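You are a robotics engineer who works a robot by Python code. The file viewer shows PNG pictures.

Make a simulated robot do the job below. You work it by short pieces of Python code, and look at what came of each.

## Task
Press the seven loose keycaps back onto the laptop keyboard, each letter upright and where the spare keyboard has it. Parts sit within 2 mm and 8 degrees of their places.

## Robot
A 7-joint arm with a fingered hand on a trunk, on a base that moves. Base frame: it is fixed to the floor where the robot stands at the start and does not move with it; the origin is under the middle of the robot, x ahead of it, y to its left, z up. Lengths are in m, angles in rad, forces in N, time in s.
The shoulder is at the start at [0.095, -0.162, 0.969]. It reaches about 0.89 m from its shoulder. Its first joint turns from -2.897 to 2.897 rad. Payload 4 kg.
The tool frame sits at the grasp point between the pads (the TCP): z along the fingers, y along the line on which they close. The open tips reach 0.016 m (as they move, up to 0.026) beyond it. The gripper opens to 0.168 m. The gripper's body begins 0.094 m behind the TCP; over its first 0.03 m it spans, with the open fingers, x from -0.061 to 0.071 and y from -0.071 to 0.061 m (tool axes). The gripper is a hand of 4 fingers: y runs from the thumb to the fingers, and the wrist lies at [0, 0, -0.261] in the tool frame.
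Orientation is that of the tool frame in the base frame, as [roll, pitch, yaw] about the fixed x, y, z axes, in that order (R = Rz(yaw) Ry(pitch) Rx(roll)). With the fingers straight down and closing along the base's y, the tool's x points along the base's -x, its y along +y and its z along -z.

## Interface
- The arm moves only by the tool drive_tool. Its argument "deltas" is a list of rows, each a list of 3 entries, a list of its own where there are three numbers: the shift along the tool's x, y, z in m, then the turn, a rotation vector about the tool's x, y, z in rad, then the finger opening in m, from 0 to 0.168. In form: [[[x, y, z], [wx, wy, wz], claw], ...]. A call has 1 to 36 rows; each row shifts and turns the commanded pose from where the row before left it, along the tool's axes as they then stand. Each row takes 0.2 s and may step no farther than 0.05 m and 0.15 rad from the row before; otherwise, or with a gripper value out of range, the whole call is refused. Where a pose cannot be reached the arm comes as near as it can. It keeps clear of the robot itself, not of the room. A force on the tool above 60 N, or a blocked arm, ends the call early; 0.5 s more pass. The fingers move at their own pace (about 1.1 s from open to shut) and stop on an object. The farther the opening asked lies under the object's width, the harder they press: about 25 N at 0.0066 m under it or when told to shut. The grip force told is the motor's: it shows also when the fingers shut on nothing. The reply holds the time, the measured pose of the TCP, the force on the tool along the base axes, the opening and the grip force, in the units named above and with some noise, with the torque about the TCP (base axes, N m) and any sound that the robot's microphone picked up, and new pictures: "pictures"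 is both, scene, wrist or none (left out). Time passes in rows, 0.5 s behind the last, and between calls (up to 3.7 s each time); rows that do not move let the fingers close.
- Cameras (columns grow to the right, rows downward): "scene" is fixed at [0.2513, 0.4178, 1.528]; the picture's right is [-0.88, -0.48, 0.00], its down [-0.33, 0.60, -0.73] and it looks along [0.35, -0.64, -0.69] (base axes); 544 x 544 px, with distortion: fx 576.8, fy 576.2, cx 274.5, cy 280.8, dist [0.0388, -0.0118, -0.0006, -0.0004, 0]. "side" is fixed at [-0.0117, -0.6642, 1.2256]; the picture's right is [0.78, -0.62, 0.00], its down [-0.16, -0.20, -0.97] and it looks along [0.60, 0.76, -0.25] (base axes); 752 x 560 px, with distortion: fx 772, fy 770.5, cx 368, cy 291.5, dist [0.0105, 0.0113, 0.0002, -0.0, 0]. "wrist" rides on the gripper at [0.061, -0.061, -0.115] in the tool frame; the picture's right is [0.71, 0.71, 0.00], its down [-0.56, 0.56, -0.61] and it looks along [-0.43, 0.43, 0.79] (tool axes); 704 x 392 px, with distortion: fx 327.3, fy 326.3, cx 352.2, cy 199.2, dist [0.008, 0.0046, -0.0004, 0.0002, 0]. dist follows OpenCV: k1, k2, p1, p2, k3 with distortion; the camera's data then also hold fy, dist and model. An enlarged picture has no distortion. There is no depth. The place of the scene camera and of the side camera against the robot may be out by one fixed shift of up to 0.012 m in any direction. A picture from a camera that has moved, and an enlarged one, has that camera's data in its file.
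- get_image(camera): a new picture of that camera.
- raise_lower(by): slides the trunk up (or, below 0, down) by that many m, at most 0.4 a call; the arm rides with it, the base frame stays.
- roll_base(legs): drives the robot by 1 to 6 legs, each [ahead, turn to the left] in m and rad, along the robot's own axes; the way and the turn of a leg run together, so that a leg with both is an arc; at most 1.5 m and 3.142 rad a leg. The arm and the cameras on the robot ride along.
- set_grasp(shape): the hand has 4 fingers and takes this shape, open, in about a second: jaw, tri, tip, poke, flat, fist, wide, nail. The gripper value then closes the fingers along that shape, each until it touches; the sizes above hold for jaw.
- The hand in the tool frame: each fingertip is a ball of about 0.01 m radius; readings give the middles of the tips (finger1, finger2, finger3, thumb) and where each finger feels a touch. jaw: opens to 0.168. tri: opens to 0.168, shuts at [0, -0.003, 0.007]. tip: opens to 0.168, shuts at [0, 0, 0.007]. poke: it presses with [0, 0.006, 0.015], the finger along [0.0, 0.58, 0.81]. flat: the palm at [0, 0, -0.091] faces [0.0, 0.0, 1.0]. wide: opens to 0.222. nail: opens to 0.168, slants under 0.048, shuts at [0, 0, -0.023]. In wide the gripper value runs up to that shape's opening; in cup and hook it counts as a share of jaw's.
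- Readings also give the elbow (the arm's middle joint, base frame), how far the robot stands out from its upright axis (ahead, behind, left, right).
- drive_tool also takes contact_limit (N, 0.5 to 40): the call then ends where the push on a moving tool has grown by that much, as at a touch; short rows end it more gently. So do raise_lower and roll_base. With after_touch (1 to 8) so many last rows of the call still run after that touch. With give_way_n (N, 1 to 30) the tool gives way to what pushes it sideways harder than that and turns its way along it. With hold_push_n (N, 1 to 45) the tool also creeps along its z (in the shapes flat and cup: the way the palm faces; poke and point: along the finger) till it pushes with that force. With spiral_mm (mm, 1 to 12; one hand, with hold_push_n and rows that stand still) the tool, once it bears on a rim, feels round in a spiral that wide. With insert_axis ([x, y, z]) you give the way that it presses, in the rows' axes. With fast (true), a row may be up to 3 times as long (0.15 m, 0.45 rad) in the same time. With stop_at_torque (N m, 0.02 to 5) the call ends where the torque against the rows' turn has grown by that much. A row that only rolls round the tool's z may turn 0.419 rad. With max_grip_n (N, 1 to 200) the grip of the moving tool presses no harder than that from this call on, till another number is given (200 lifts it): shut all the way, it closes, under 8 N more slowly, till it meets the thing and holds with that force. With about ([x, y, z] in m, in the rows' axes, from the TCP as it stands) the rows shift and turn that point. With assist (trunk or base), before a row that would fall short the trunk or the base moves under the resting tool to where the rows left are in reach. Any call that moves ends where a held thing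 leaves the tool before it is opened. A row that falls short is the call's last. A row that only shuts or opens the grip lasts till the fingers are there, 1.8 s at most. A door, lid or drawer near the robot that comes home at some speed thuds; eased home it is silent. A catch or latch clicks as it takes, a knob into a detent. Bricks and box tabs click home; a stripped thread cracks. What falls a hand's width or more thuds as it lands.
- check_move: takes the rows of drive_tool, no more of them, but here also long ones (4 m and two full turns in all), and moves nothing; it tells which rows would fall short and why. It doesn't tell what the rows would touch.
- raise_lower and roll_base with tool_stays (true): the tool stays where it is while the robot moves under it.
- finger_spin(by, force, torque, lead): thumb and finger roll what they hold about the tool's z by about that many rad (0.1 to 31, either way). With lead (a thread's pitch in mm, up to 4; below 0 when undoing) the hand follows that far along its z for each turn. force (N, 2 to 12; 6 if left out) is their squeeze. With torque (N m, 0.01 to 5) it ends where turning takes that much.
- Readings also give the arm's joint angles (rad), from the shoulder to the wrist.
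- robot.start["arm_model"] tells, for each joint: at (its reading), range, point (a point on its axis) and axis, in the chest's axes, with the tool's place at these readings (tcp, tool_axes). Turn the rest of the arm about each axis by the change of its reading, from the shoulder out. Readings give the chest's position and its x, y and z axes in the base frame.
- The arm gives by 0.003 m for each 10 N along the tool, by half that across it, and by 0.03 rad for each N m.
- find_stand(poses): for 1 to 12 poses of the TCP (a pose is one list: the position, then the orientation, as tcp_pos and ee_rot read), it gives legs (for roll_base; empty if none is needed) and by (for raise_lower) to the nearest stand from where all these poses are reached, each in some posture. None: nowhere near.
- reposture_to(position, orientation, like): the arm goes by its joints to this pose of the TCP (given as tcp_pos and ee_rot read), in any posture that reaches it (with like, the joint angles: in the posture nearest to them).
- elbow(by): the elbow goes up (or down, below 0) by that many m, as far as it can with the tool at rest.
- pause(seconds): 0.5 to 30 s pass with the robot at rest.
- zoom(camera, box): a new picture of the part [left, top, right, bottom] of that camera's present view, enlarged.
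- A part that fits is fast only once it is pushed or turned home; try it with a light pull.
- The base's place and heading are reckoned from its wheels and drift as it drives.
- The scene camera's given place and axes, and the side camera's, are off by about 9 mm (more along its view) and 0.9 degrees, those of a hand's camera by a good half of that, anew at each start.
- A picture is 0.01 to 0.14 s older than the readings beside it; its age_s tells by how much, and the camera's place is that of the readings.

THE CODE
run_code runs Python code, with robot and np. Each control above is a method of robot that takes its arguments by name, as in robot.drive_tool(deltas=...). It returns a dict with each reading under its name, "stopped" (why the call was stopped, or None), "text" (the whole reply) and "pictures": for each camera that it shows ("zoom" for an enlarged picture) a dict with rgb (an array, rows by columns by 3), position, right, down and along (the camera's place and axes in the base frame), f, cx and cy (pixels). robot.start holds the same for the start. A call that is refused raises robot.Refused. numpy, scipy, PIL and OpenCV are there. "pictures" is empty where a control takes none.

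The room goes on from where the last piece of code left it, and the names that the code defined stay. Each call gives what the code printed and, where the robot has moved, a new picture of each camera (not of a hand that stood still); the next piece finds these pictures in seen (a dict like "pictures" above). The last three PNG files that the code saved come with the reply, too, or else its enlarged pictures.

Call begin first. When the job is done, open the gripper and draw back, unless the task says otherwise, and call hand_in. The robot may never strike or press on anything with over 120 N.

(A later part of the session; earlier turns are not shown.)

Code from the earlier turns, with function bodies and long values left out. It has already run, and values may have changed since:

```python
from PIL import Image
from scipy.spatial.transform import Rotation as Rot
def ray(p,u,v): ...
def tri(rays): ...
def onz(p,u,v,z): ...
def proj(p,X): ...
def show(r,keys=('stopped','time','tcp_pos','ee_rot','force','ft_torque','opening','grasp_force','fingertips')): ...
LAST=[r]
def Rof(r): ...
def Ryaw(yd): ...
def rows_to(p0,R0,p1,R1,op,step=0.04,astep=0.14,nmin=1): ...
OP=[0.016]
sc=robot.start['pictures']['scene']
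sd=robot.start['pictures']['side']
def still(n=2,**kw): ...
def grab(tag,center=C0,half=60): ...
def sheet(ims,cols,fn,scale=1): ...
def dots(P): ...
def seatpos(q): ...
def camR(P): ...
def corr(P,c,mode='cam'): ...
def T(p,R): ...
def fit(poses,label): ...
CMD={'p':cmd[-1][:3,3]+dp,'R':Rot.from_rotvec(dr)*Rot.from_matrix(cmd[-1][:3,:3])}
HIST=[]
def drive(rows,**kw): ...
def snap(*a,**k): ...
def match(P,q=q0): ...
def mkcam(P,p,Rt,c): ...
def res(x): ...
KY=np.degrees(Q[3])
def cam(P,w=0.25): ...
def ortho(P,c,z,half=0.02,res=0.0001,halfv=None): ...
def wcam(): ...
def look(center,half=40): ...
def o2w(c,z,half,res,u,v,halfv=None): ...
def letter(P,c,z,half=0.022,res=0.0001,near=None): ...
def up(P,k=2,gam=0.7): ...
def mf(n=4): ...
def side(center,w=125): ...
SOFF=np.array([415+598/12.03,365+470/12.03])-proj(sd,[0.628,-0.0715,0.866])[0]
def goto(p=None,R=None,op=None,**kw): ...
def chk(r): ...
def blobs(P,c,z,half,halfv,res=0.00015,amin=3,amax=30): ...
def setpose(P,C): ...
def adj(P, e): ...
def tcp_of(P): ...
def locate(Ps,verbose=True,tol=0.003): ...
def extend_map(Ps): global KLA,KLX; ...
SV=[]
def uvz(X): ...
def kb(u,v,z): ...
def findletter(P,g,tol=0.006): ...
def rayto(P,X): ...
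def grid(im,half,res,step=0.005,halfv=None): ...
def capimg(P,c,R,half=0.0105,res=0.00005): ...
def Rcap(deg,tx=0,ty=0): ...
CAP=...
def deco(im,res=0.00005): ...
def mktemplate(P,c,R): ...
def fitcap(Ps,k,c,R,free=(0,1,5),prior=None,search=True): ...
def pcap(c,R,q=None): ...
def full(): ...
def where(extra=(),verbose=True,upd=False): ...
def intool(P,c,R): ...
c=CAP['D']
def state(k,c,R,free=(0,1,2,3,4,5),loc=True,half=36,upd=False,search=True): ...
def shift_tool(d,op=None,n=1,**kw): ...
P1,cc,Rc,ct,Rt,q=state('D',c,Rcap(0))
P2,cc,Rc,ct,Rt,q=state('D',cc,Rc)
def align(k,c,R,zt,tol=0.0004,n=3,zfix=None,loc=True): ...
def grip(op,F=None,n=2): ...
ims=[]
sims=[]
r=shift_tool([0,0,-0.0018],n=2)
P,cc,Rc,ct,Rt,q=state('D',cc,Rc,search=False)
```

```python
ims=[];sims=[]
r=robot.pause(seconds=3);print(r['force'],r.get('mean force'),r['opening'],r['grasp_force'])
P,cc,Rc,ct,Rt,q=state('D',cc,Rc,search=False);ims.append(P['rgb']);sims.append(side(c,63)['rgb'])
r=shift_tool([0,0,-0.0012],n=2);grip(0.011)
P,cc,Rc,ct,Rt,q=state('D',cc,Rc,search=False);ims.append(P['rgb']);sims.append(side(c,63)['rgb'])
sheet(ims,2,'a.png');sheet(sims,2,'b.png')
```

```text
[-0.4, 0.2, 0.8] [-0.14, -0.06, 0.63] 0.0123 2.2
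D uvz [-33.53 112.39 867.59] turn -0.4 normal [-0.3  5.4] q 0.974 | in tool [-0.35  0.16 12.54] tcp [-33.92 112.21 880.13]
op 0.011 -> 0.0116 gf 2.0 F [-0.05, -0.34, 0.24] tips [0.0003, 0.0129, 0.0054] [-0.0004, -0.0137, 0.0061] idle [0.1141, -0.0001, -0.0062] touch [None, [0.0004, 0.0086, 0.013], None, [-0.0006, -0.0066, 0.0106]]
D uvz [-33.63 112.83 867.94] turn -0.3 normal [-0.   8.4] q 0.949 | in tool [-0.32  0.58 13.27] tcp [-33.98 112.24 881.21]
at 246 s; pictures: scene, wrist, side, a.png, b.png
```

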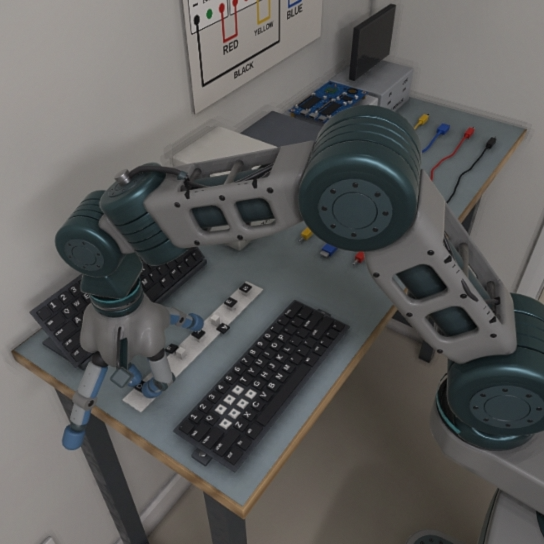

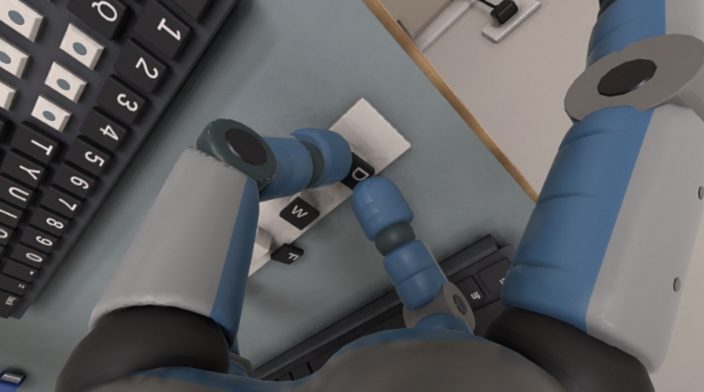

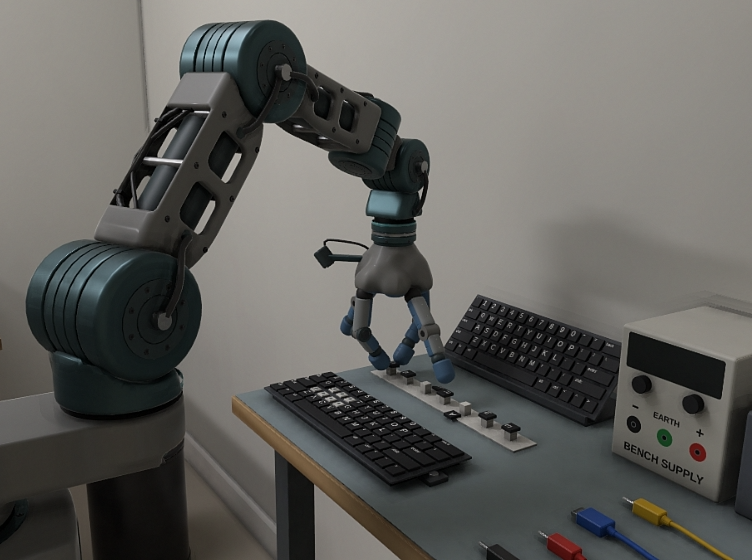

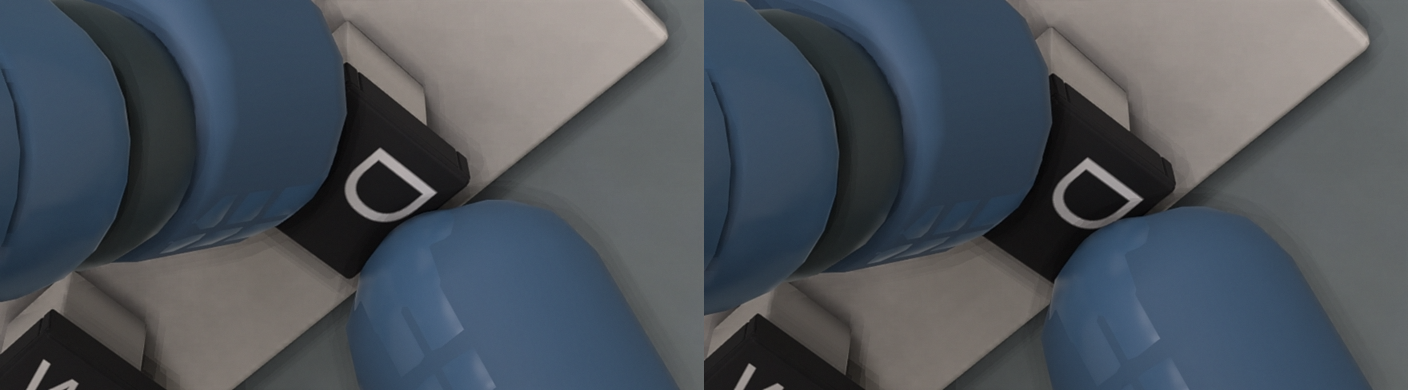

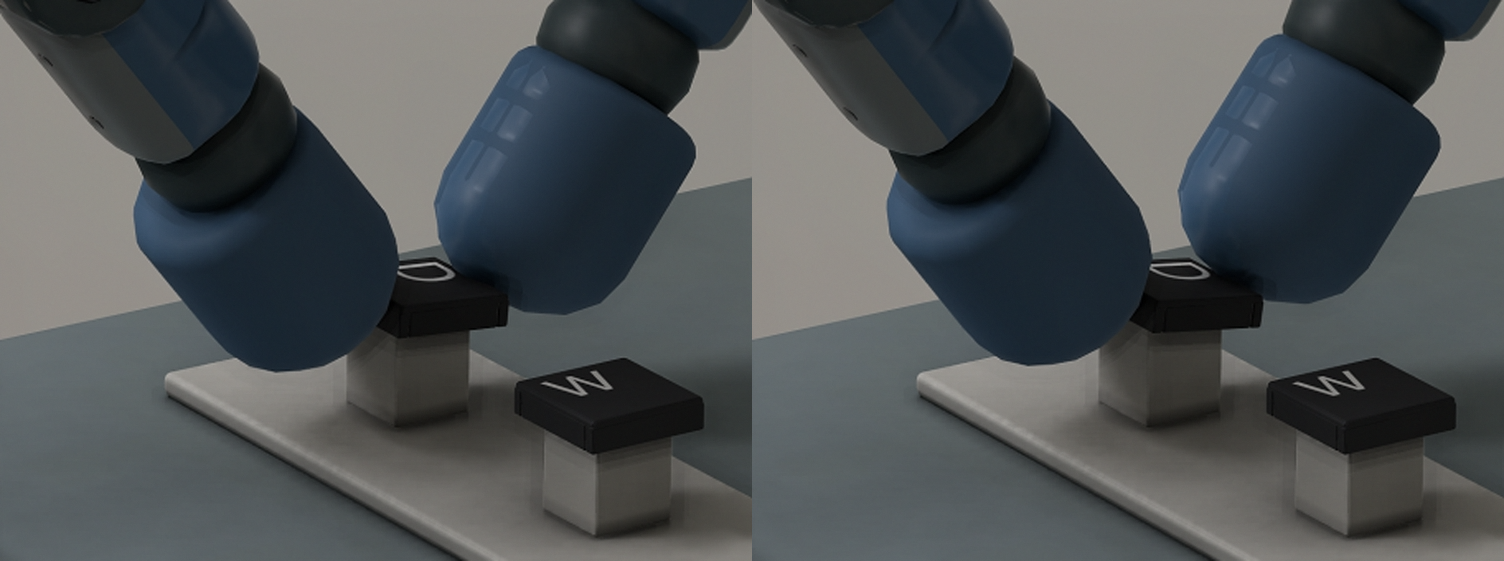

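```python
r=shift_tool([0,0,0.0012],n=2)
grip(0.024)
P,cc,Rc,ct,Rt,q=state('D',c,Rcap(0),upd=True);CAP['D']=cc.copy();CAP['D'][2]=0.8679
goto(CMD['p']+[0,0,0.06],step=0.01)
goto([0.52,-0.05,1.0],KY+90)
goto([0.42,-0.17,1.02],52,0.026)
ta=side(CMD['p']+[0,0,0.015],125)
r=robot.set_grasp(shape='nail');LAST[0]=r;show(r)
grip(0.026,200)
na=side(CMD['p']+[0,0,0.03],150)
grip(0.0,3)
nb=side(CMD['p']+[0,0,0.03],150)
grip(0.026)
sheet([ta['rgb'],na['rgb'],nb['rgb']],2,'a.png')
```

```text
op 0.024 -> 0.0231 gf 0.1 F [0.06, 0.12, -0.07] tips [-0.0003, 0.0207, 0.0061] [-0.0004, -0.0209, 0.007] idle [0.1242, -0.0007, -0.0122] touch None
D uvz [-33.58 112.34 867.25] turn 0.3 normal [-0.  -0.3] q 0.998 | in tool [-0.49  0.1  13.12] tcp [-34.09 112.23 880.37]
{'stopped': None, 'time': 256.6, 'tcp_pos': [0.4193, -0.1695, 1.02], 'ee_rot': [-3.139, 0.004, 0.906], 'force': [-0.4, 0.0, -1.1], 'ft_torque': [-0.03, -0.01, -0.02], 'opening': 0.1664, 'grasp_force': 0.0, 'fingertips': [[0.1242, -0.0007, -0.0122], [-0.0002, 0.0906, 0.0073], [-0.1246, -0.0004, -0.0125], [0.0012, -0.0922, 0.0074]]}
op 0.026 -> 0.0264 gf 0.0 F [0.04, 0.07, -0.08] tips [-0.0004, 0.0217, -0.0227] [0.0005, -0.0228, -0.0234] idle [0.1244, -0.0001, -0.0126] touch None
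op 0.0 -> 0.0 gf 3.2 F [0.09, 0.4, 0.09] tips [-0.0004, 0.0084, -0.0233] [0.0009, -0.0069, -0.0236] idle [0.1128, 0.0006, -0.004] touch None
op 0.026 -> 0.0262 gf 0.0 F [0.11, 0.05, -0.07] tips [-0.0002, 0.0213, -0.0226] [0.0002, -0.0227, -0.0226] idle [0.1241, 0.0, -0.0131] touch None
at 266 s; pictures: scene, wrist, side, a.png
```

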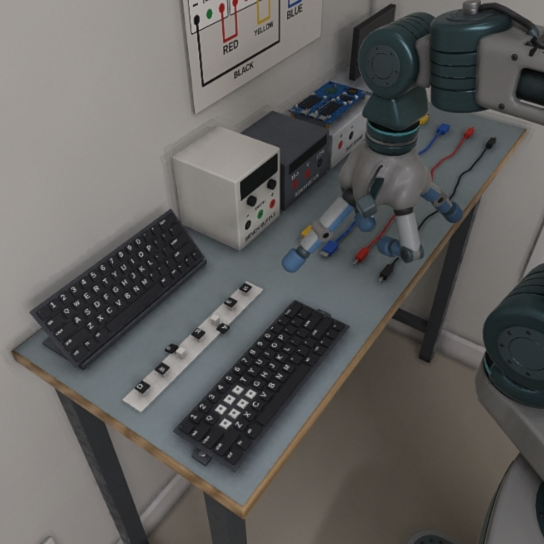

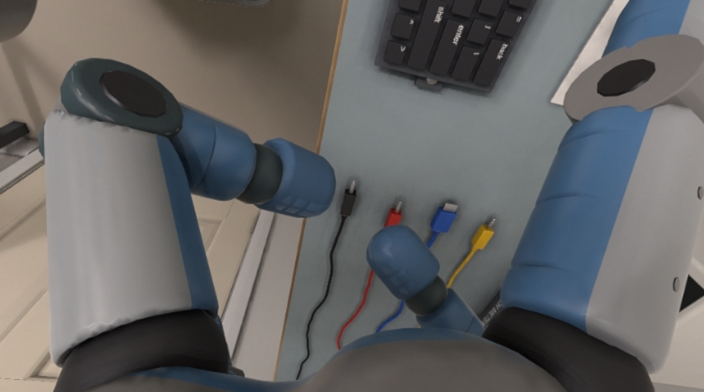

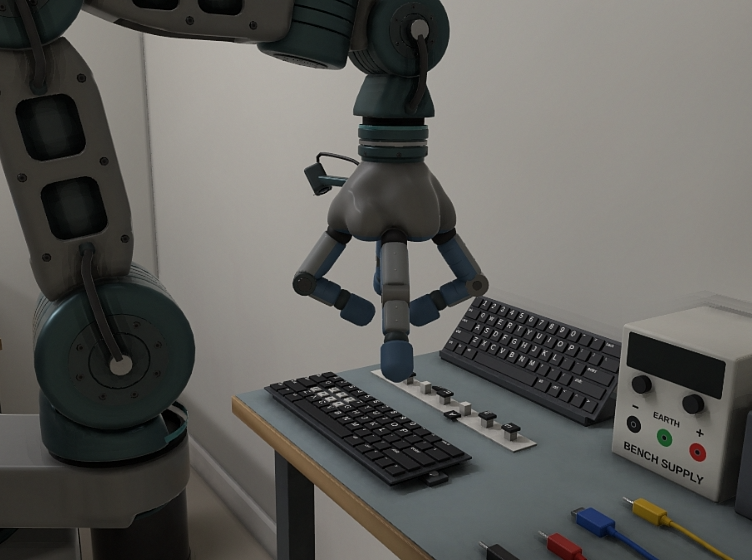

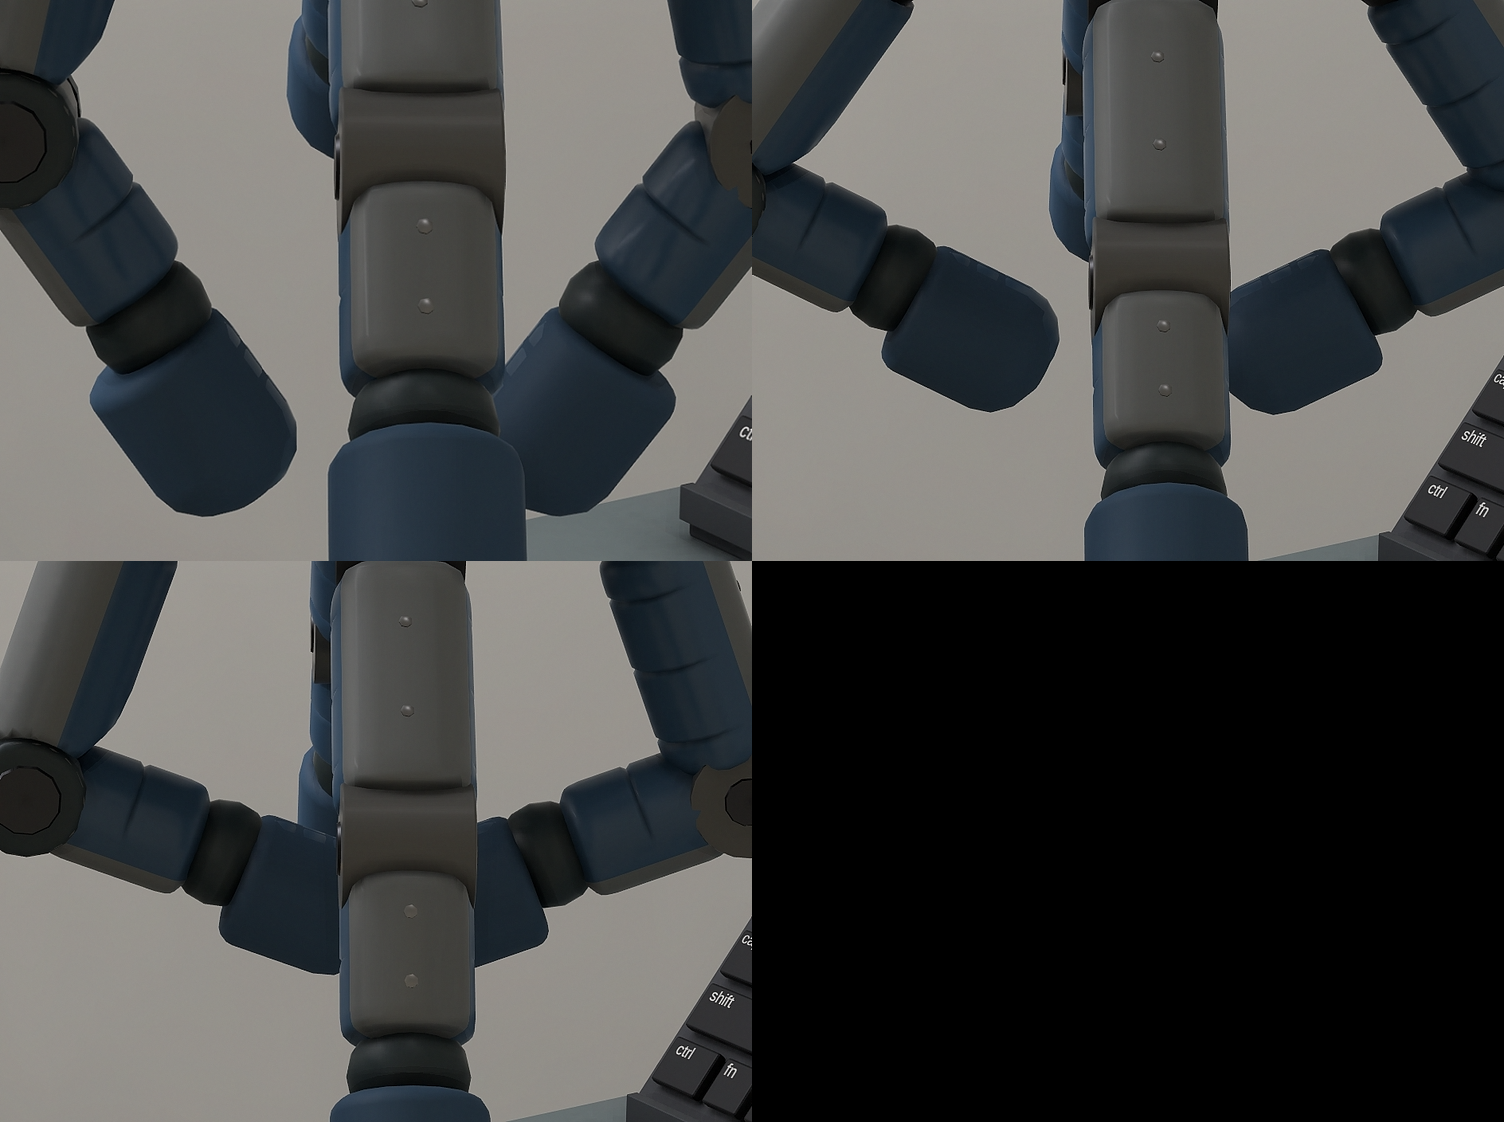

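```python
w=wcam()
for n,(u,v) in {'kb fr':(376,66),'kb br':(490,94),'clamp':(430,92),'black':(353,181),'red':(400,202),'blue':(451,204),'yellow':(493,218),'edge1':(347,5),'edge2':(318,150),'edge3':(288,340),'strip':(552,103)}.items():
    print(n,uvz(onz(w,u,v,0.856 if 'edge' not in n else 0.8512)).round(0))
for n,(u,v) in {'supply fl':(238,250),'supply fr':(282,210),'spare fl':(82,367),'spare fr':(208,262),'stripc':(254,281),'stripc2':(264,289),'stripc3':(123,399),'corner near':(245,508),'corner far':(15,350)}.items():
    print(n,uvz(onz(sc,u,v,0.853)).round(0))
P=SV[1][0];print('left edge',uvz(onz(P,680,300,0.8512)));P=SV[1][1];print(uvz(onz(P,650,345,0.8512)))
```

```text
kb fr [234. -67. 856.]
kb br [234.  37. 856.]
clamp [244. -15. 856.]
black [351. -59. 856.]
red [367.  -2. 856.]
blue [357.  54. 856.]
yellow [365. 109. 856.]
edge1 [197. -99. 851.]
edge2 [ 326. -100.  851.]
edge3 [694. -90. 851.]
strip [229.  94. 856.]
supply fl [294. 195. 853.]
supply fr [439. 198. 853.]
spare fl [-47. 219. 853.]
spare fr [238. 218. 853.]
stripc [245. 123. 853.]
stripc2 [239.  97. 853.]
stripc3 [-53. 129. 853.]
corner near [ -80. -105.  853.]
corner far [-83. 326. 853.]
left edge [-84.5528 -39.2409 851.2   ]
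[-86.0548 100.5859 851.2   ]
at 266 s; pictures: none, as the robot has not moved
```

```python
p=kb(299,-25,900)
goto([p[0],p[1],1.0],KY+180,0.02);goto(p,step=0.015);still(2)
Ps,t=where();print(np.mean(HIST[-6:],0))
goto(kb(299,-25,856),step=0.008)
f0,r=mf(6)
for z in np.arange(851,833,-1.5):
    goto(kb(299,-25,z));f,r=mf(4);print(z,(f-f0).round(2),r['tcp_pos'][2],r['fingertips'],r.get('touch'))
    tt=r.get('touch')
    if (f-f0)[2]>7 or (tt and (tt[1] or tt[3])):break
Image.fromarray(up(side(kb(299,-25,862),220))).save('b.png')
```

```text
locate n 3 med 0.24 true-cmd [0.08 0.85 0.73] [ 0.2 -0.2 -0.8] sig [0.53 0.66 0.66]
[-0.0005  0.0006  0.0006  0.0012  0.0001 -0.0011]
851.0 [-0.23 -0.09 -0.36] 0.8511 [[0.1247, 0.0001, -0.0125], [-0.0007, 0.0195, -0.0245], [-0.1248, 0.0003, -0.0131], [0.0006, -0.019, -0.0226]] None
849.5 [0.26 0.08 0.22] 0.85 [[0.1247, 0.0001, -0.0125], [-0.0007, 0.0195, -0.0245], [-0.1248, 0.0003, -0.0131], [0.0006, -0.019, -0.0226]] None
848.0 [-0.3   0.04 -0.22] 0.8491 [[0.1247, 0.0001, -0.0125], [-0.0007, 0.0195, -0.0245], [-0.1248, 0.0003, -0.0131], [0.0006, -0.019, -0.0226]] None
846.5 [ 0.23 -0.13  0.02] 0.8472 [[0.1247, 0.0001, -0.0125], [-0.0007, 0.0195, -0.0245], [-0.1248, 0.0003, -0.0131], [0.0006, -0.019, -0.0226]] None
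845.0 [ 0.26 -0.13 -0.04] 0.8459 [[0.1247, 0.0001, -0.0125], [-0.0007, 0.0195, -0.0245], [-0.1248, 0.0003, -0.0131], [0.0006, -0.019, -0.0226]] None
843.5 [-0.37 -0.08  0.93] 0.845 [[0.1247, 0.0001, -0.0125], [-0.0007, 0.0195, -0.0245], [-0.1249, 0.0002, -0.0131], [0.0006, -0.019, -0.0226]] [None, None, [-0.124, 0.0002, -0.0053], None]
842.0 [-0.87  0.1   2.2 ] 0.8436 [[0.1247, 0.0001, -0.0125], [-0.0007, 0.0195, -0.0245], [-0.1258, -0.0002, -0.0139], [0.0006, -0.019, -0.0226]] [None, None, [-0.1247, -0.0005, -0.0061], None]
840.5 [-0.84  0.05  3.02] 0.8425 [[0.1247, 0.0001, -0.0125], [-0.0007, 0.0195, -0.0245], [-0.1258, -0.0002, -0.0139], [0.0006, -0.019, -0.0226]] [None, None, [-0.1247, 0.0, -0.0064], None]
839.0 [-0.04 -0.12  4.39] 0.8414 [[0.1247, 0.0001, -0.0125], [-0.0007, 0.0195, -0.0245], [-0.1248, 0.0, -0.0138], [0.0006, -0.019, -0.0226]] [None, None, [-0.125, 0.0002, -0.006], None]
837.5 [-1.68  0.19  5.55] 0.8409 [[0.1247, 0.0001, -0.0125], [-0.0007, 0.0195, -0.0245], [-0.1239, -0.0003, -0.0125], [0.0006, -0.019, -0.0226]] [None, None, [-0.1236, 0.0001, -0.0058], None]
836.0 [-1.27  0.5   6.15] 0.8407 [[0.1247, 0.0001, -0.0125], [-0.0007, 0.0195, -0.0245], [-0.1257, -0.0003, -0.014], [0.0006, -0.019, -0.0226]] [None, None, [-0.1251, -0.0003, -0.0067], None]
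834.5 [-1.55  0.01  7.62] 0.8382 [[0.1247, 0.0001, -0.0125], [-0.0007, 0.0195, -0.0245], [-0.1257, -0.0003, -0.014], [0.0006, -0.019, -0.0226]] [None, None, [-0.1243, -0.0002, -0.007], None]
Traceback (most recent call last):
  File "code35", line 11, in <module>
    Image.fromarray(up(side(kb(299,-25,862),220))).save('b.png')
                       ~~~~^^^^^^^^^^^^^^^^^^^^^
  File "code20", line 9, in side
    return robot.zoom(camera='side',box=[int(u-w/2),int(v-h/2),int(u-w/2)+w,int(v-h/2+h)])['pictures']['zoom']
           ~~~~~~~~~~^^^^^^^^^^^^^^^^^^^^^^^^^^^^^^^^^^^^^^^^^^^^^^^^^^^^^^^^^^^^^^^^^^^^^
Refused: 582 is not a number from 0 to 560
at 293 s; pictures: scene, wrist, side, 483_zoom.png, 484_zoom.png, 485_zoom.png
```

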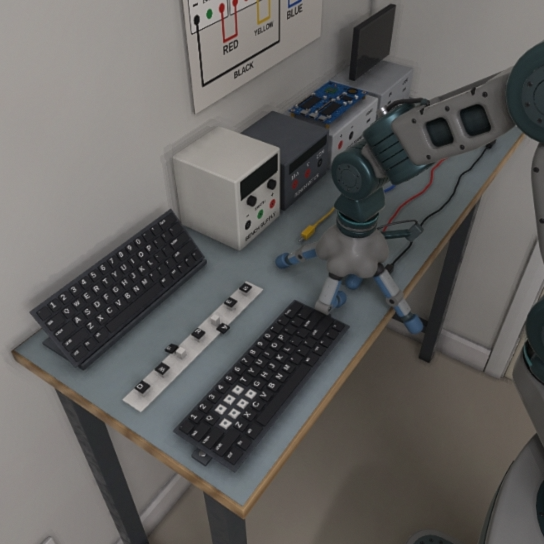

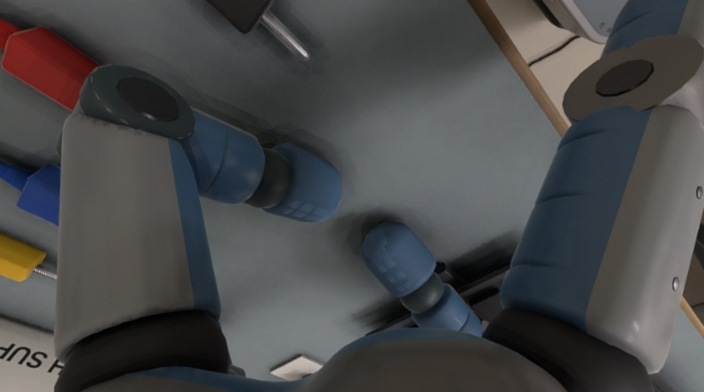

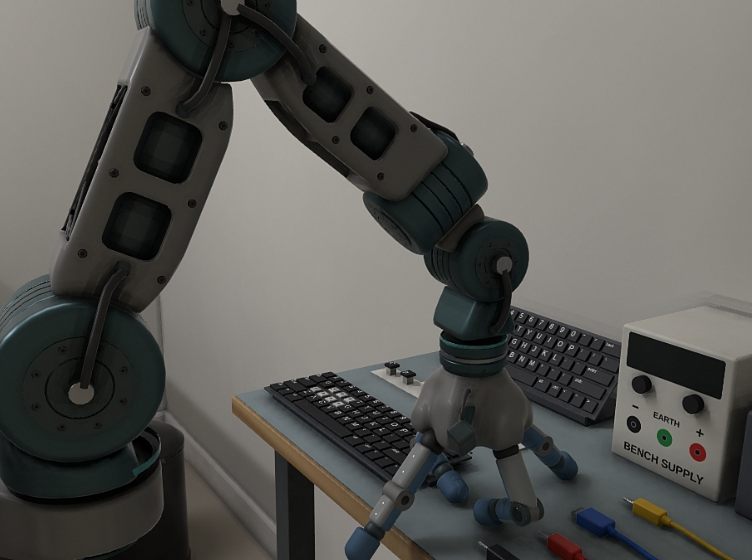

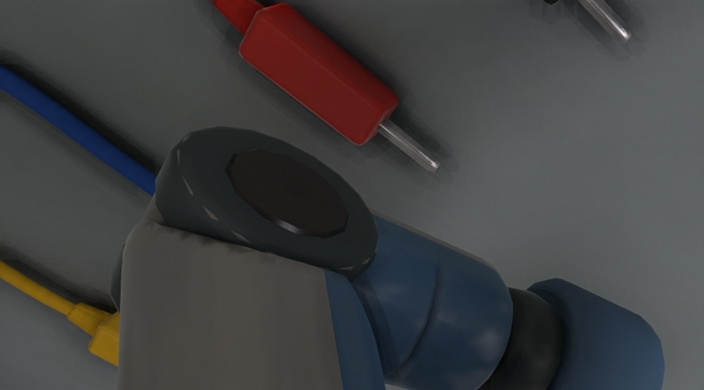

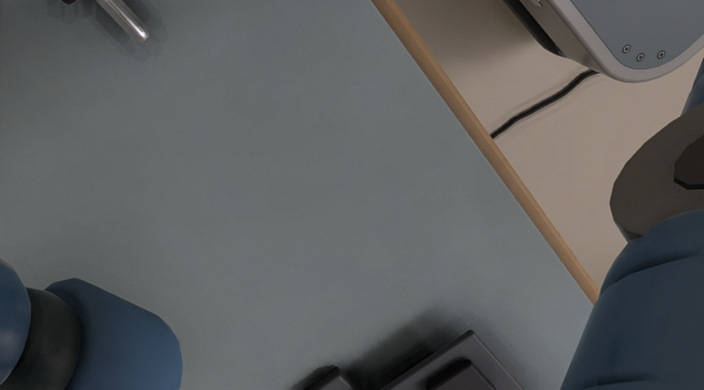

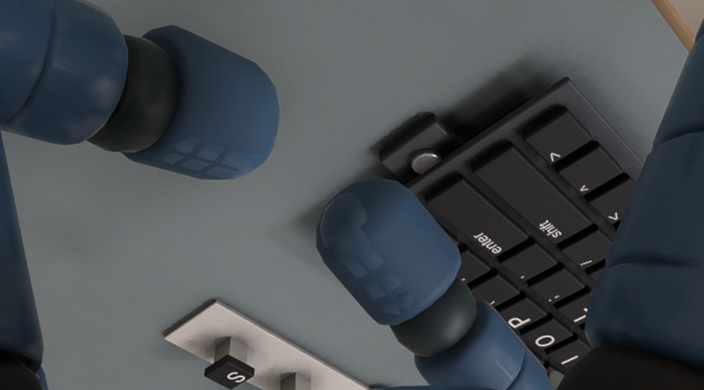

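```python
goto(kb(299,-25,870),step=0.006)
def side(center,w=125):
    u,v=proj(sd,center)[0]+SOFF;h=int(w*560/752)
    l=int(np.clip(u-w/2,0,752-w));t=int(np.clip(v-h/2,0,560-h))
    return robot.zoom(camera='side',box=[l,t,l+w,t+h])['pictures']['zoom']
def Rtilt(yaw,t): return Ryaw(yaw)*Rot.from_rotvec([0,np.radians(t),0])
def put(pt,X,R,**kw): return goto(np.array(X)-R.apply(pt),R,**kw)
R=Rtilt(KY+180,-10);print('idle -x finger',R.apply([-0.124,0,-0.006]),'pinch',R.apply([0,0,-0.013]))
NP=np.array([0,0,-0.013])
put(NP,kb(299,-25,880),R);put(NP,kb(299,-25,858),R,step=0.006)
f0,r=mf(6)
for z in np.arange(856,845,-1.0):
    put(NP,kb(299,-25,z),R);f,r=mf(4);print(z,(f-f0).round(2),round((np.array(r['tcp_pos'])+R.apply(NP))[2],4),r['fingertips'][1],r['fingertips'][3],r.get('touch'))
    if (f-f0)[2]>5:break
Image.fromarray(up(side(kb(299,-25,862),160))).save('b.png')
```

```text
idle -x finger [ 0.1203 -0.0133  0.0274] pinch [-0.0022  0.0002  0.0128]
856.0 [ 0.05 -0.35 -0.02] 0.8572 [-0.0007, 0.0195, -0.0245] [0.0006, -0.019, -0.0226] None
855.0 [ 0.01 -0.03 -0.25] 0.8544 [-0.0007, 0.0195, -0.0245] [0.0006, -0.019, -0.0226] None
854.0 [ 0.06 -0.43 -0.55] 0.8553 [-0.0007, 0.0195, -0.0245] [0.0006, -0.019, -0.0226] None
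853.0 [ 0.05 -0.12 -0.37] 0.8537 [-0.0007, 0.0195, -0.0245] [0.0006, -0.019, -0.0226] None
852.0 [ 0.24 -0.09 -0.17] 0.8533 [-0.0007, 0.0195, -0.0245] [0.0006, -0.019, -0.0226] None
851.0 [-0.3  -0.35 -0.47] 0.8514 [-0.0007, 0.0195, -0.0245] [0.0006, -0.019, -0.0226] None
850.0 [ 0.12 -0.22  0.18] 0.8504 [-0.0007, 0.0195, -0.0245] [0.0006, -0.019, -0.0226] [None, None, None, [0.0064, -0.0147, -0.0124]]
849.0 [ 0.71 -0.77  1.79] 0.8506 [-0.0007, 0.0195, -0.0245] [-0.0003, -0.0196, -0.0234] [None, None, None, [0.0063, -0.0151, -0.0142]]
848.0 [ 0.15 -1.27  5.77] 0.8505 [-0.0007, 0.0195, -0.0245] [0.001, -0.0189, -0.0227] [None, [0.0067, 0.0138, -0.0133], None, [0.0061, -0.0144, -0.0145]]
at 310 s; pictures: scene, wrist, side, b.png
```

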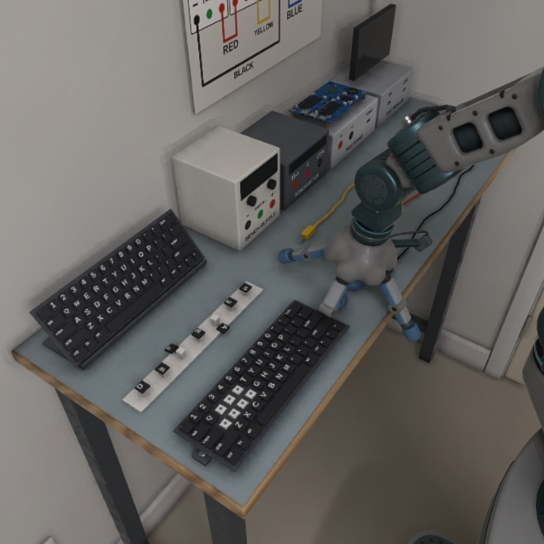

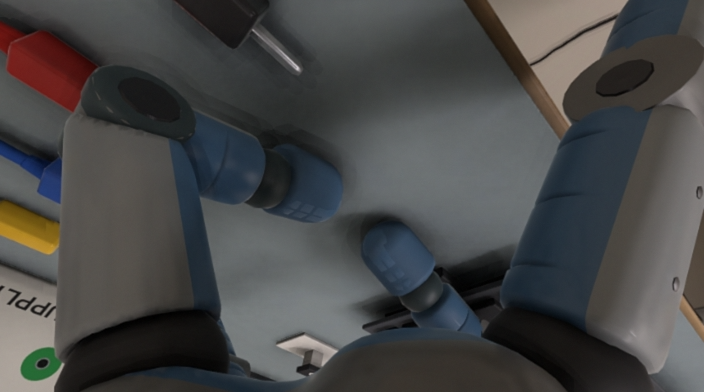

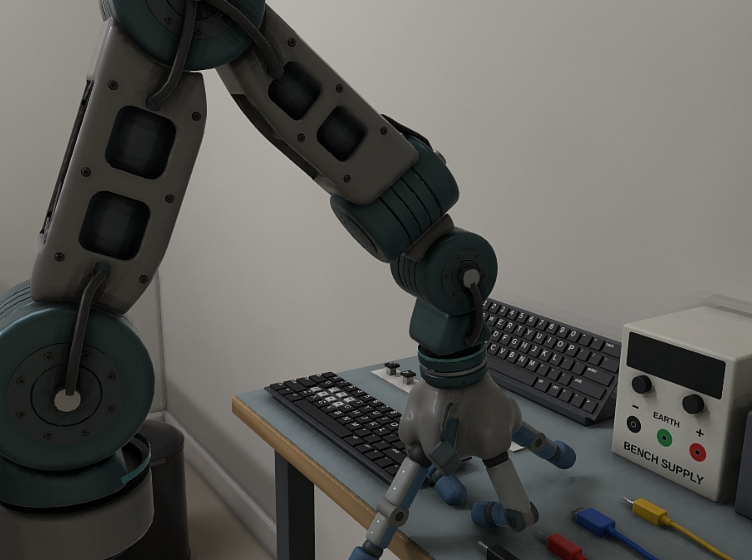

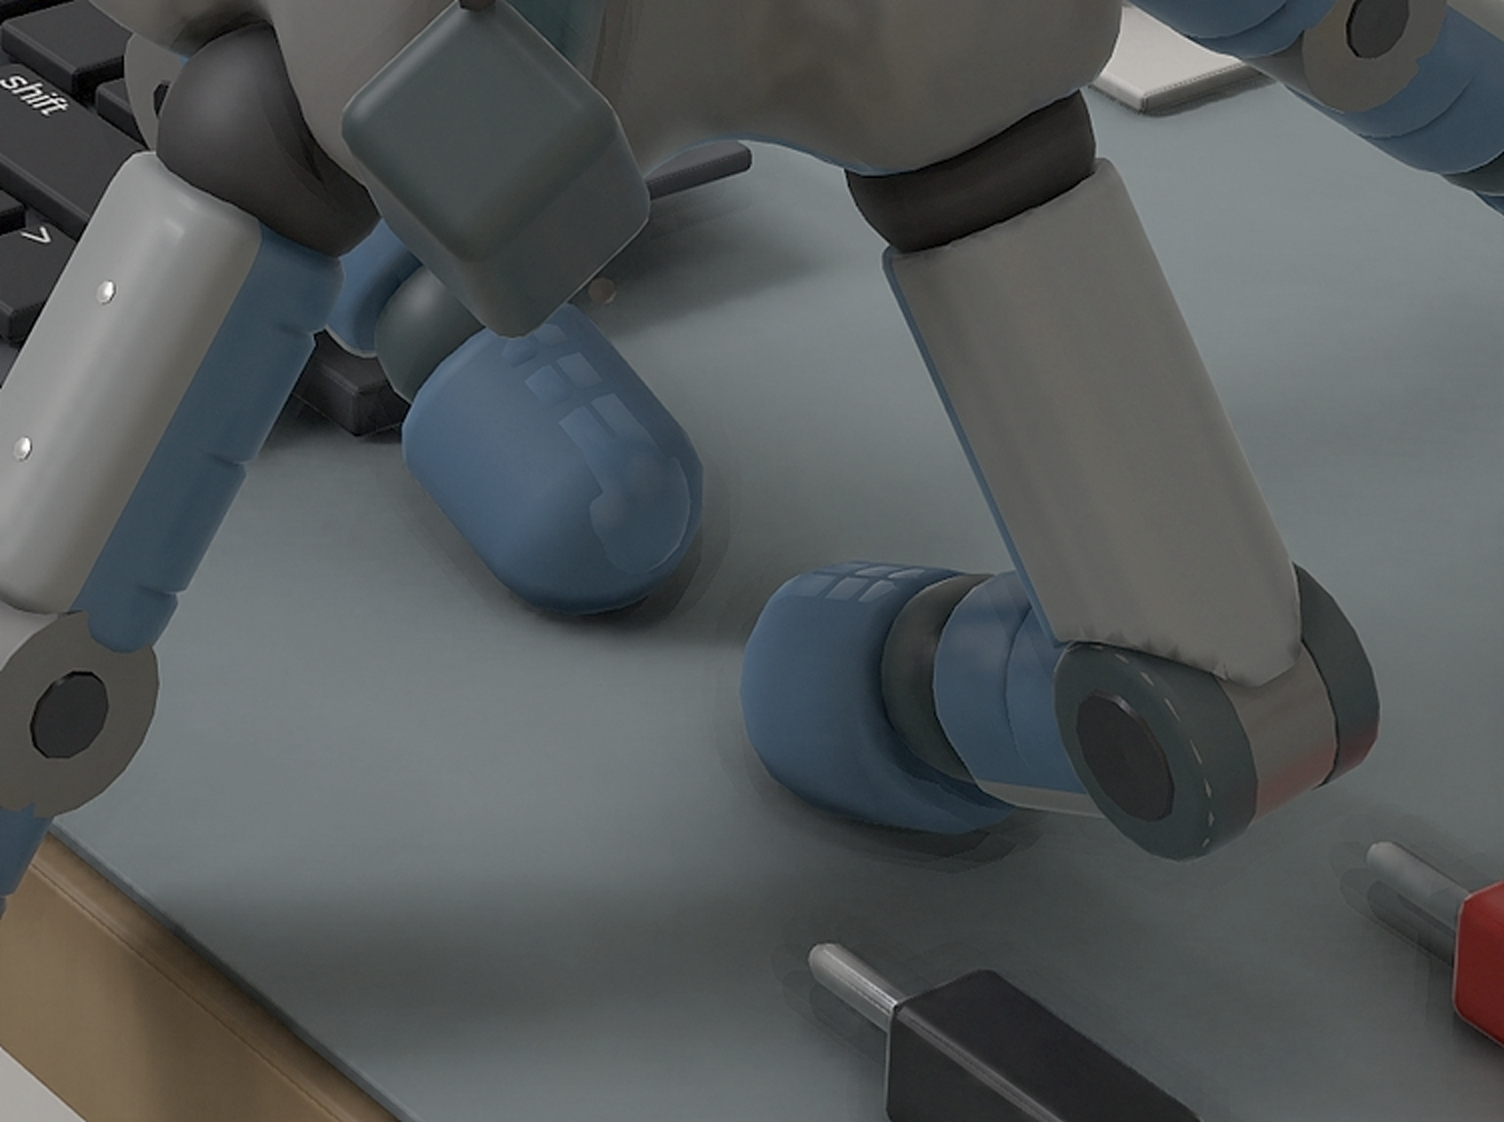

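```python
put(NP,kb(299,-25,860),R,step=0.004);put(NP,kb(299,-25,940),R,step=0.015)
goto(kb(280,-25,990),Ryaw(KY+180))
r=robot.set_grasp(shape='tip');LAST[0]=r
CMD['p']=CMD['p']+np.array([-0.0005,0.0006,0.0006])
c=CAP['D']
goto([0.56,0.03,0.98],KY+90,0.024);print(LAST[0]['joint angles'])
goto([c[0],c[1],0.93]);goto([c[0],c[1],0.892],step=0.01);still(2)
P,cc,Rc,ct=align('D',c,Rcap(0),0.024,n=1,tol=0.0002)
P,cc,Rc,ct=align('D',c,Rcap(0),0.0078,n=4)
ims=[];sims=[]
grip(0.018);grip(0.012,2)
P,cc,Rc,ct,Rt,q=state('D',cc,Rc,search=False);ims.append(P['rgb']);sims.append(side(c,63)['rgb'])
r=shift_tool([0,0,-0.0018],n=2);grip(0.012)
P,cc,Rc,ct,Rt,q=state('D',cc+[0,0,0.0018],Rc);ims.append(P['rgb']);sims.append(side(c,63)['rgb'])
sheet(ims,2,'a.png');sheet(sims,2,'b.png')
```

```text
[0.339, -0.586, 0.141, 1.77, 0.007, 1.232, 0.354]
D uvz [-33.72 112.23 867.61] turn 0.1 normal [0. 0.] q 0.997 | in tool [ 1.13 -0.22 23.61] tcp [-32.6  112.48 891.21]
D uvz [-33.71 112.24 867.56] turn 0.1 normal [0. 0.] q 0.996 | in tool [ 0.23  0.37 24.51] tcp [-33.49 111.91 892.07]
D uvz [-33.7  112.15 867.64] turn 0.2 normal [0. 0.] q 0.999 | in tool [-0.48 -0.49  7.81] tcp [-34.19 112.65 875.45]
D uvz [-33.71 112.18 867.68] turn 0.2 normal [0. 0.] q 0.999 | in tool [-0.49 -0.51  7.84] tcp [-34.21 112.69 875.51]
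D uvz [-33.71 112.17 867.69] turn 0.1 normal [0. 0.] q 0.999 | in tool [0.02 0.25 7.74] tcp [-33.69 111.93 875.42]
op 0.018 -> 0.0181 gf 0.0 F [-0.01, 0.21, -0.04] tips [0.0004, 0.0183, 0.0068] [-0.0001, -0.0198, 0.0069] idle [0.1238, 0.0006, -0.013] touch None
op 0.012 -> 0.0176 gf 2.3 F [0.0, 0.01, 0.13] tips [-0.0001, 0.0154, 0.0053] [-0.0002, -0.0172, 0.0065] idle [0.1152, 0.0002, -0.0056] touch [None, [-0.0004, 0.0073, 0.0057], None, [0.0003, -0.0079, 0.0067]]
D uvz [-33.61 111.55 867.6 ] turn 0.1 normal [-0.1 -2.6] q 0.997 | in tool [-0.1  -0.34  7.83] tcp [-33.71 111.9  875.43]
op 0.012 -> 0.0177 gf 2.2 F [-0.02, -0.15, -0.17] tips [-0.0001, 0.0154, 0.0053] [-0.0002, -0.0172, 0.0065] idle [0.1152, 0.0002, -0.0056] touch [None, [0.0005, 0.0068, 0.0052], None, [0.0006, -0.0075, 0.0066]]
D uvz [-33.66 111.64 869.33] turn 0.1 normal [-0.2 -3.4] q 0.997 | in tool [-0.11 -0.33  8.02] tcp [-33.77 111.98 877.34]
at 333 s; pictures: scene, wrist, side, a.png, b.png
```

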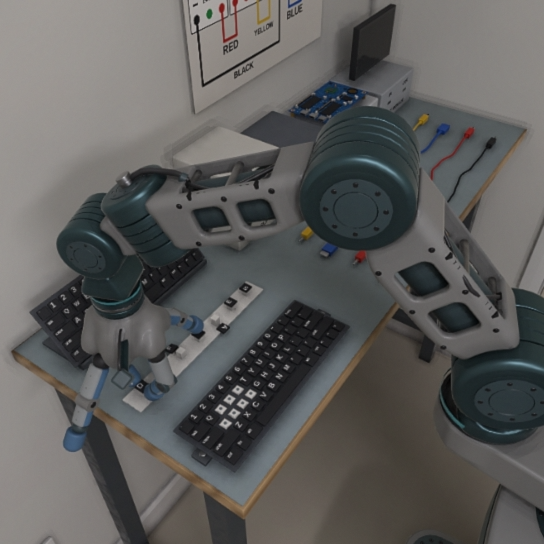

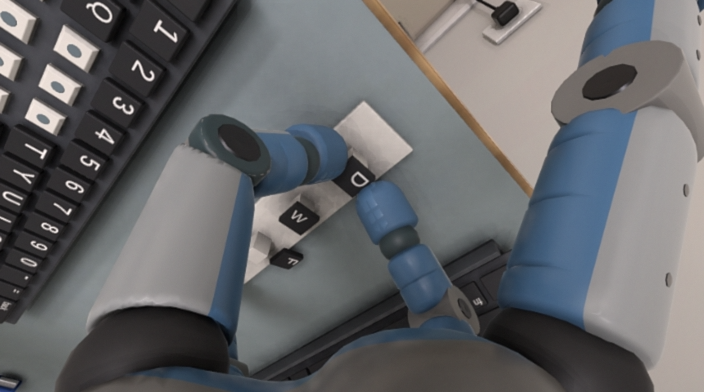

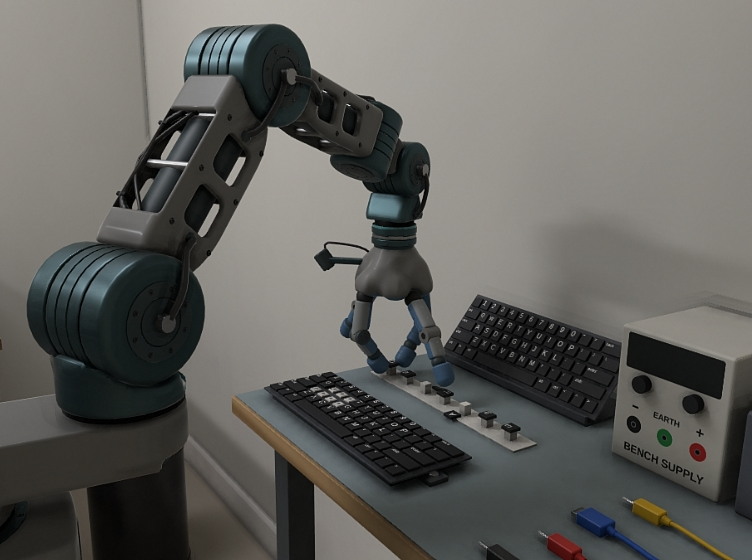

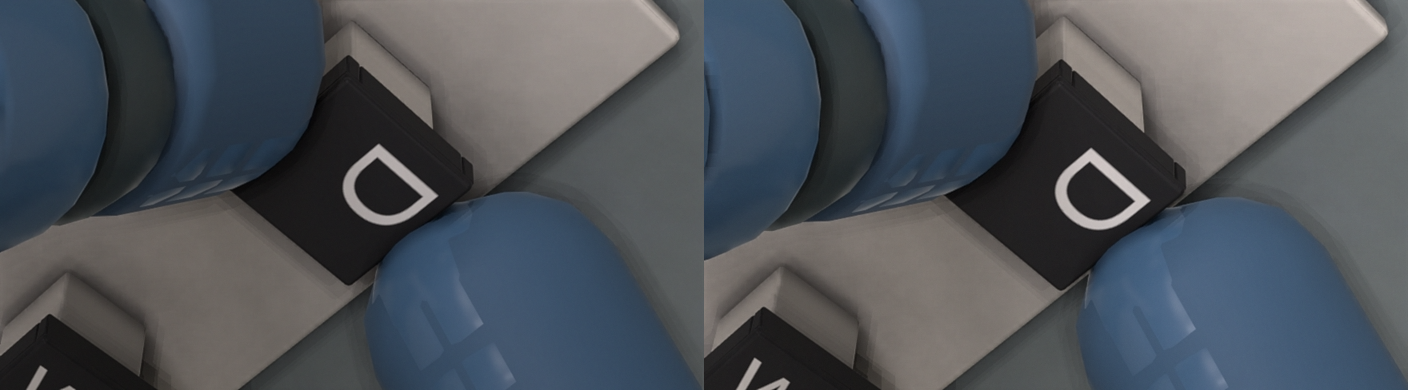

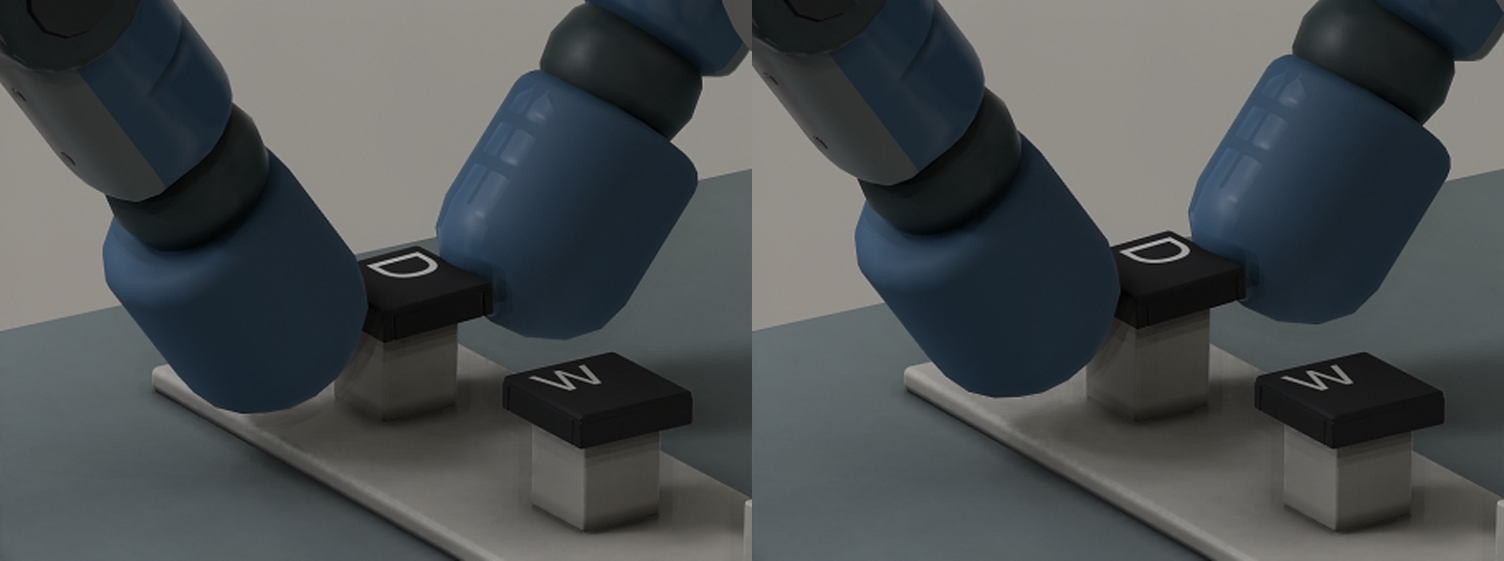

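```python
for i in range(3):
    r=robot.pause(seconds=4);print(r['time'],r['opening'],r['grasp_force'],r.get('touch'))
    P,cc,Rc,ct,Rt,q=state('D',cc,Rc,search=False)
```

```text
337.2 0.0157 2.0 [None, [-0.0008, 0.0073, 0.0072], None, [-0.0001, -0.0087, 0.0097]]
D uvz [-33.68 111.54 868.75] turn -0.0 normal [-0.3 -7.5] q 0.997 | in tool [-0.11 -0.44  8.63] tcp [-33.8  111.99 877.38]
341.2 0.0152 2.1 [None, [-0.0001, 0.0073, 0.0072], None, [0.0004, -0.0099, 0.0082]]
D uvz [-33.61 111.38 868.5 ] turn -0.1 normal [-0.4 -3.3] q 0.996 | in tool [-0.16 -0.59  8.85] tcp [-33.78 111.98 877.35]
345.2 0.0152 1.7 [None, [0.0, 0.0073, 0.0067], None, [-0.0006, -0.0095, 0.008]]
D uvz [-33.63 111.35 868.54] turn -0.1 normal [-0.4 -3.2] q 0.996 | in tool [-0.14 -0.62  8.8 ] tcp [-33.77 111.98 877.34]
at 345 s; pictures: scene, wrist, side, 603_zoom.png, 604_zoom.png, 605_zoom.png
```

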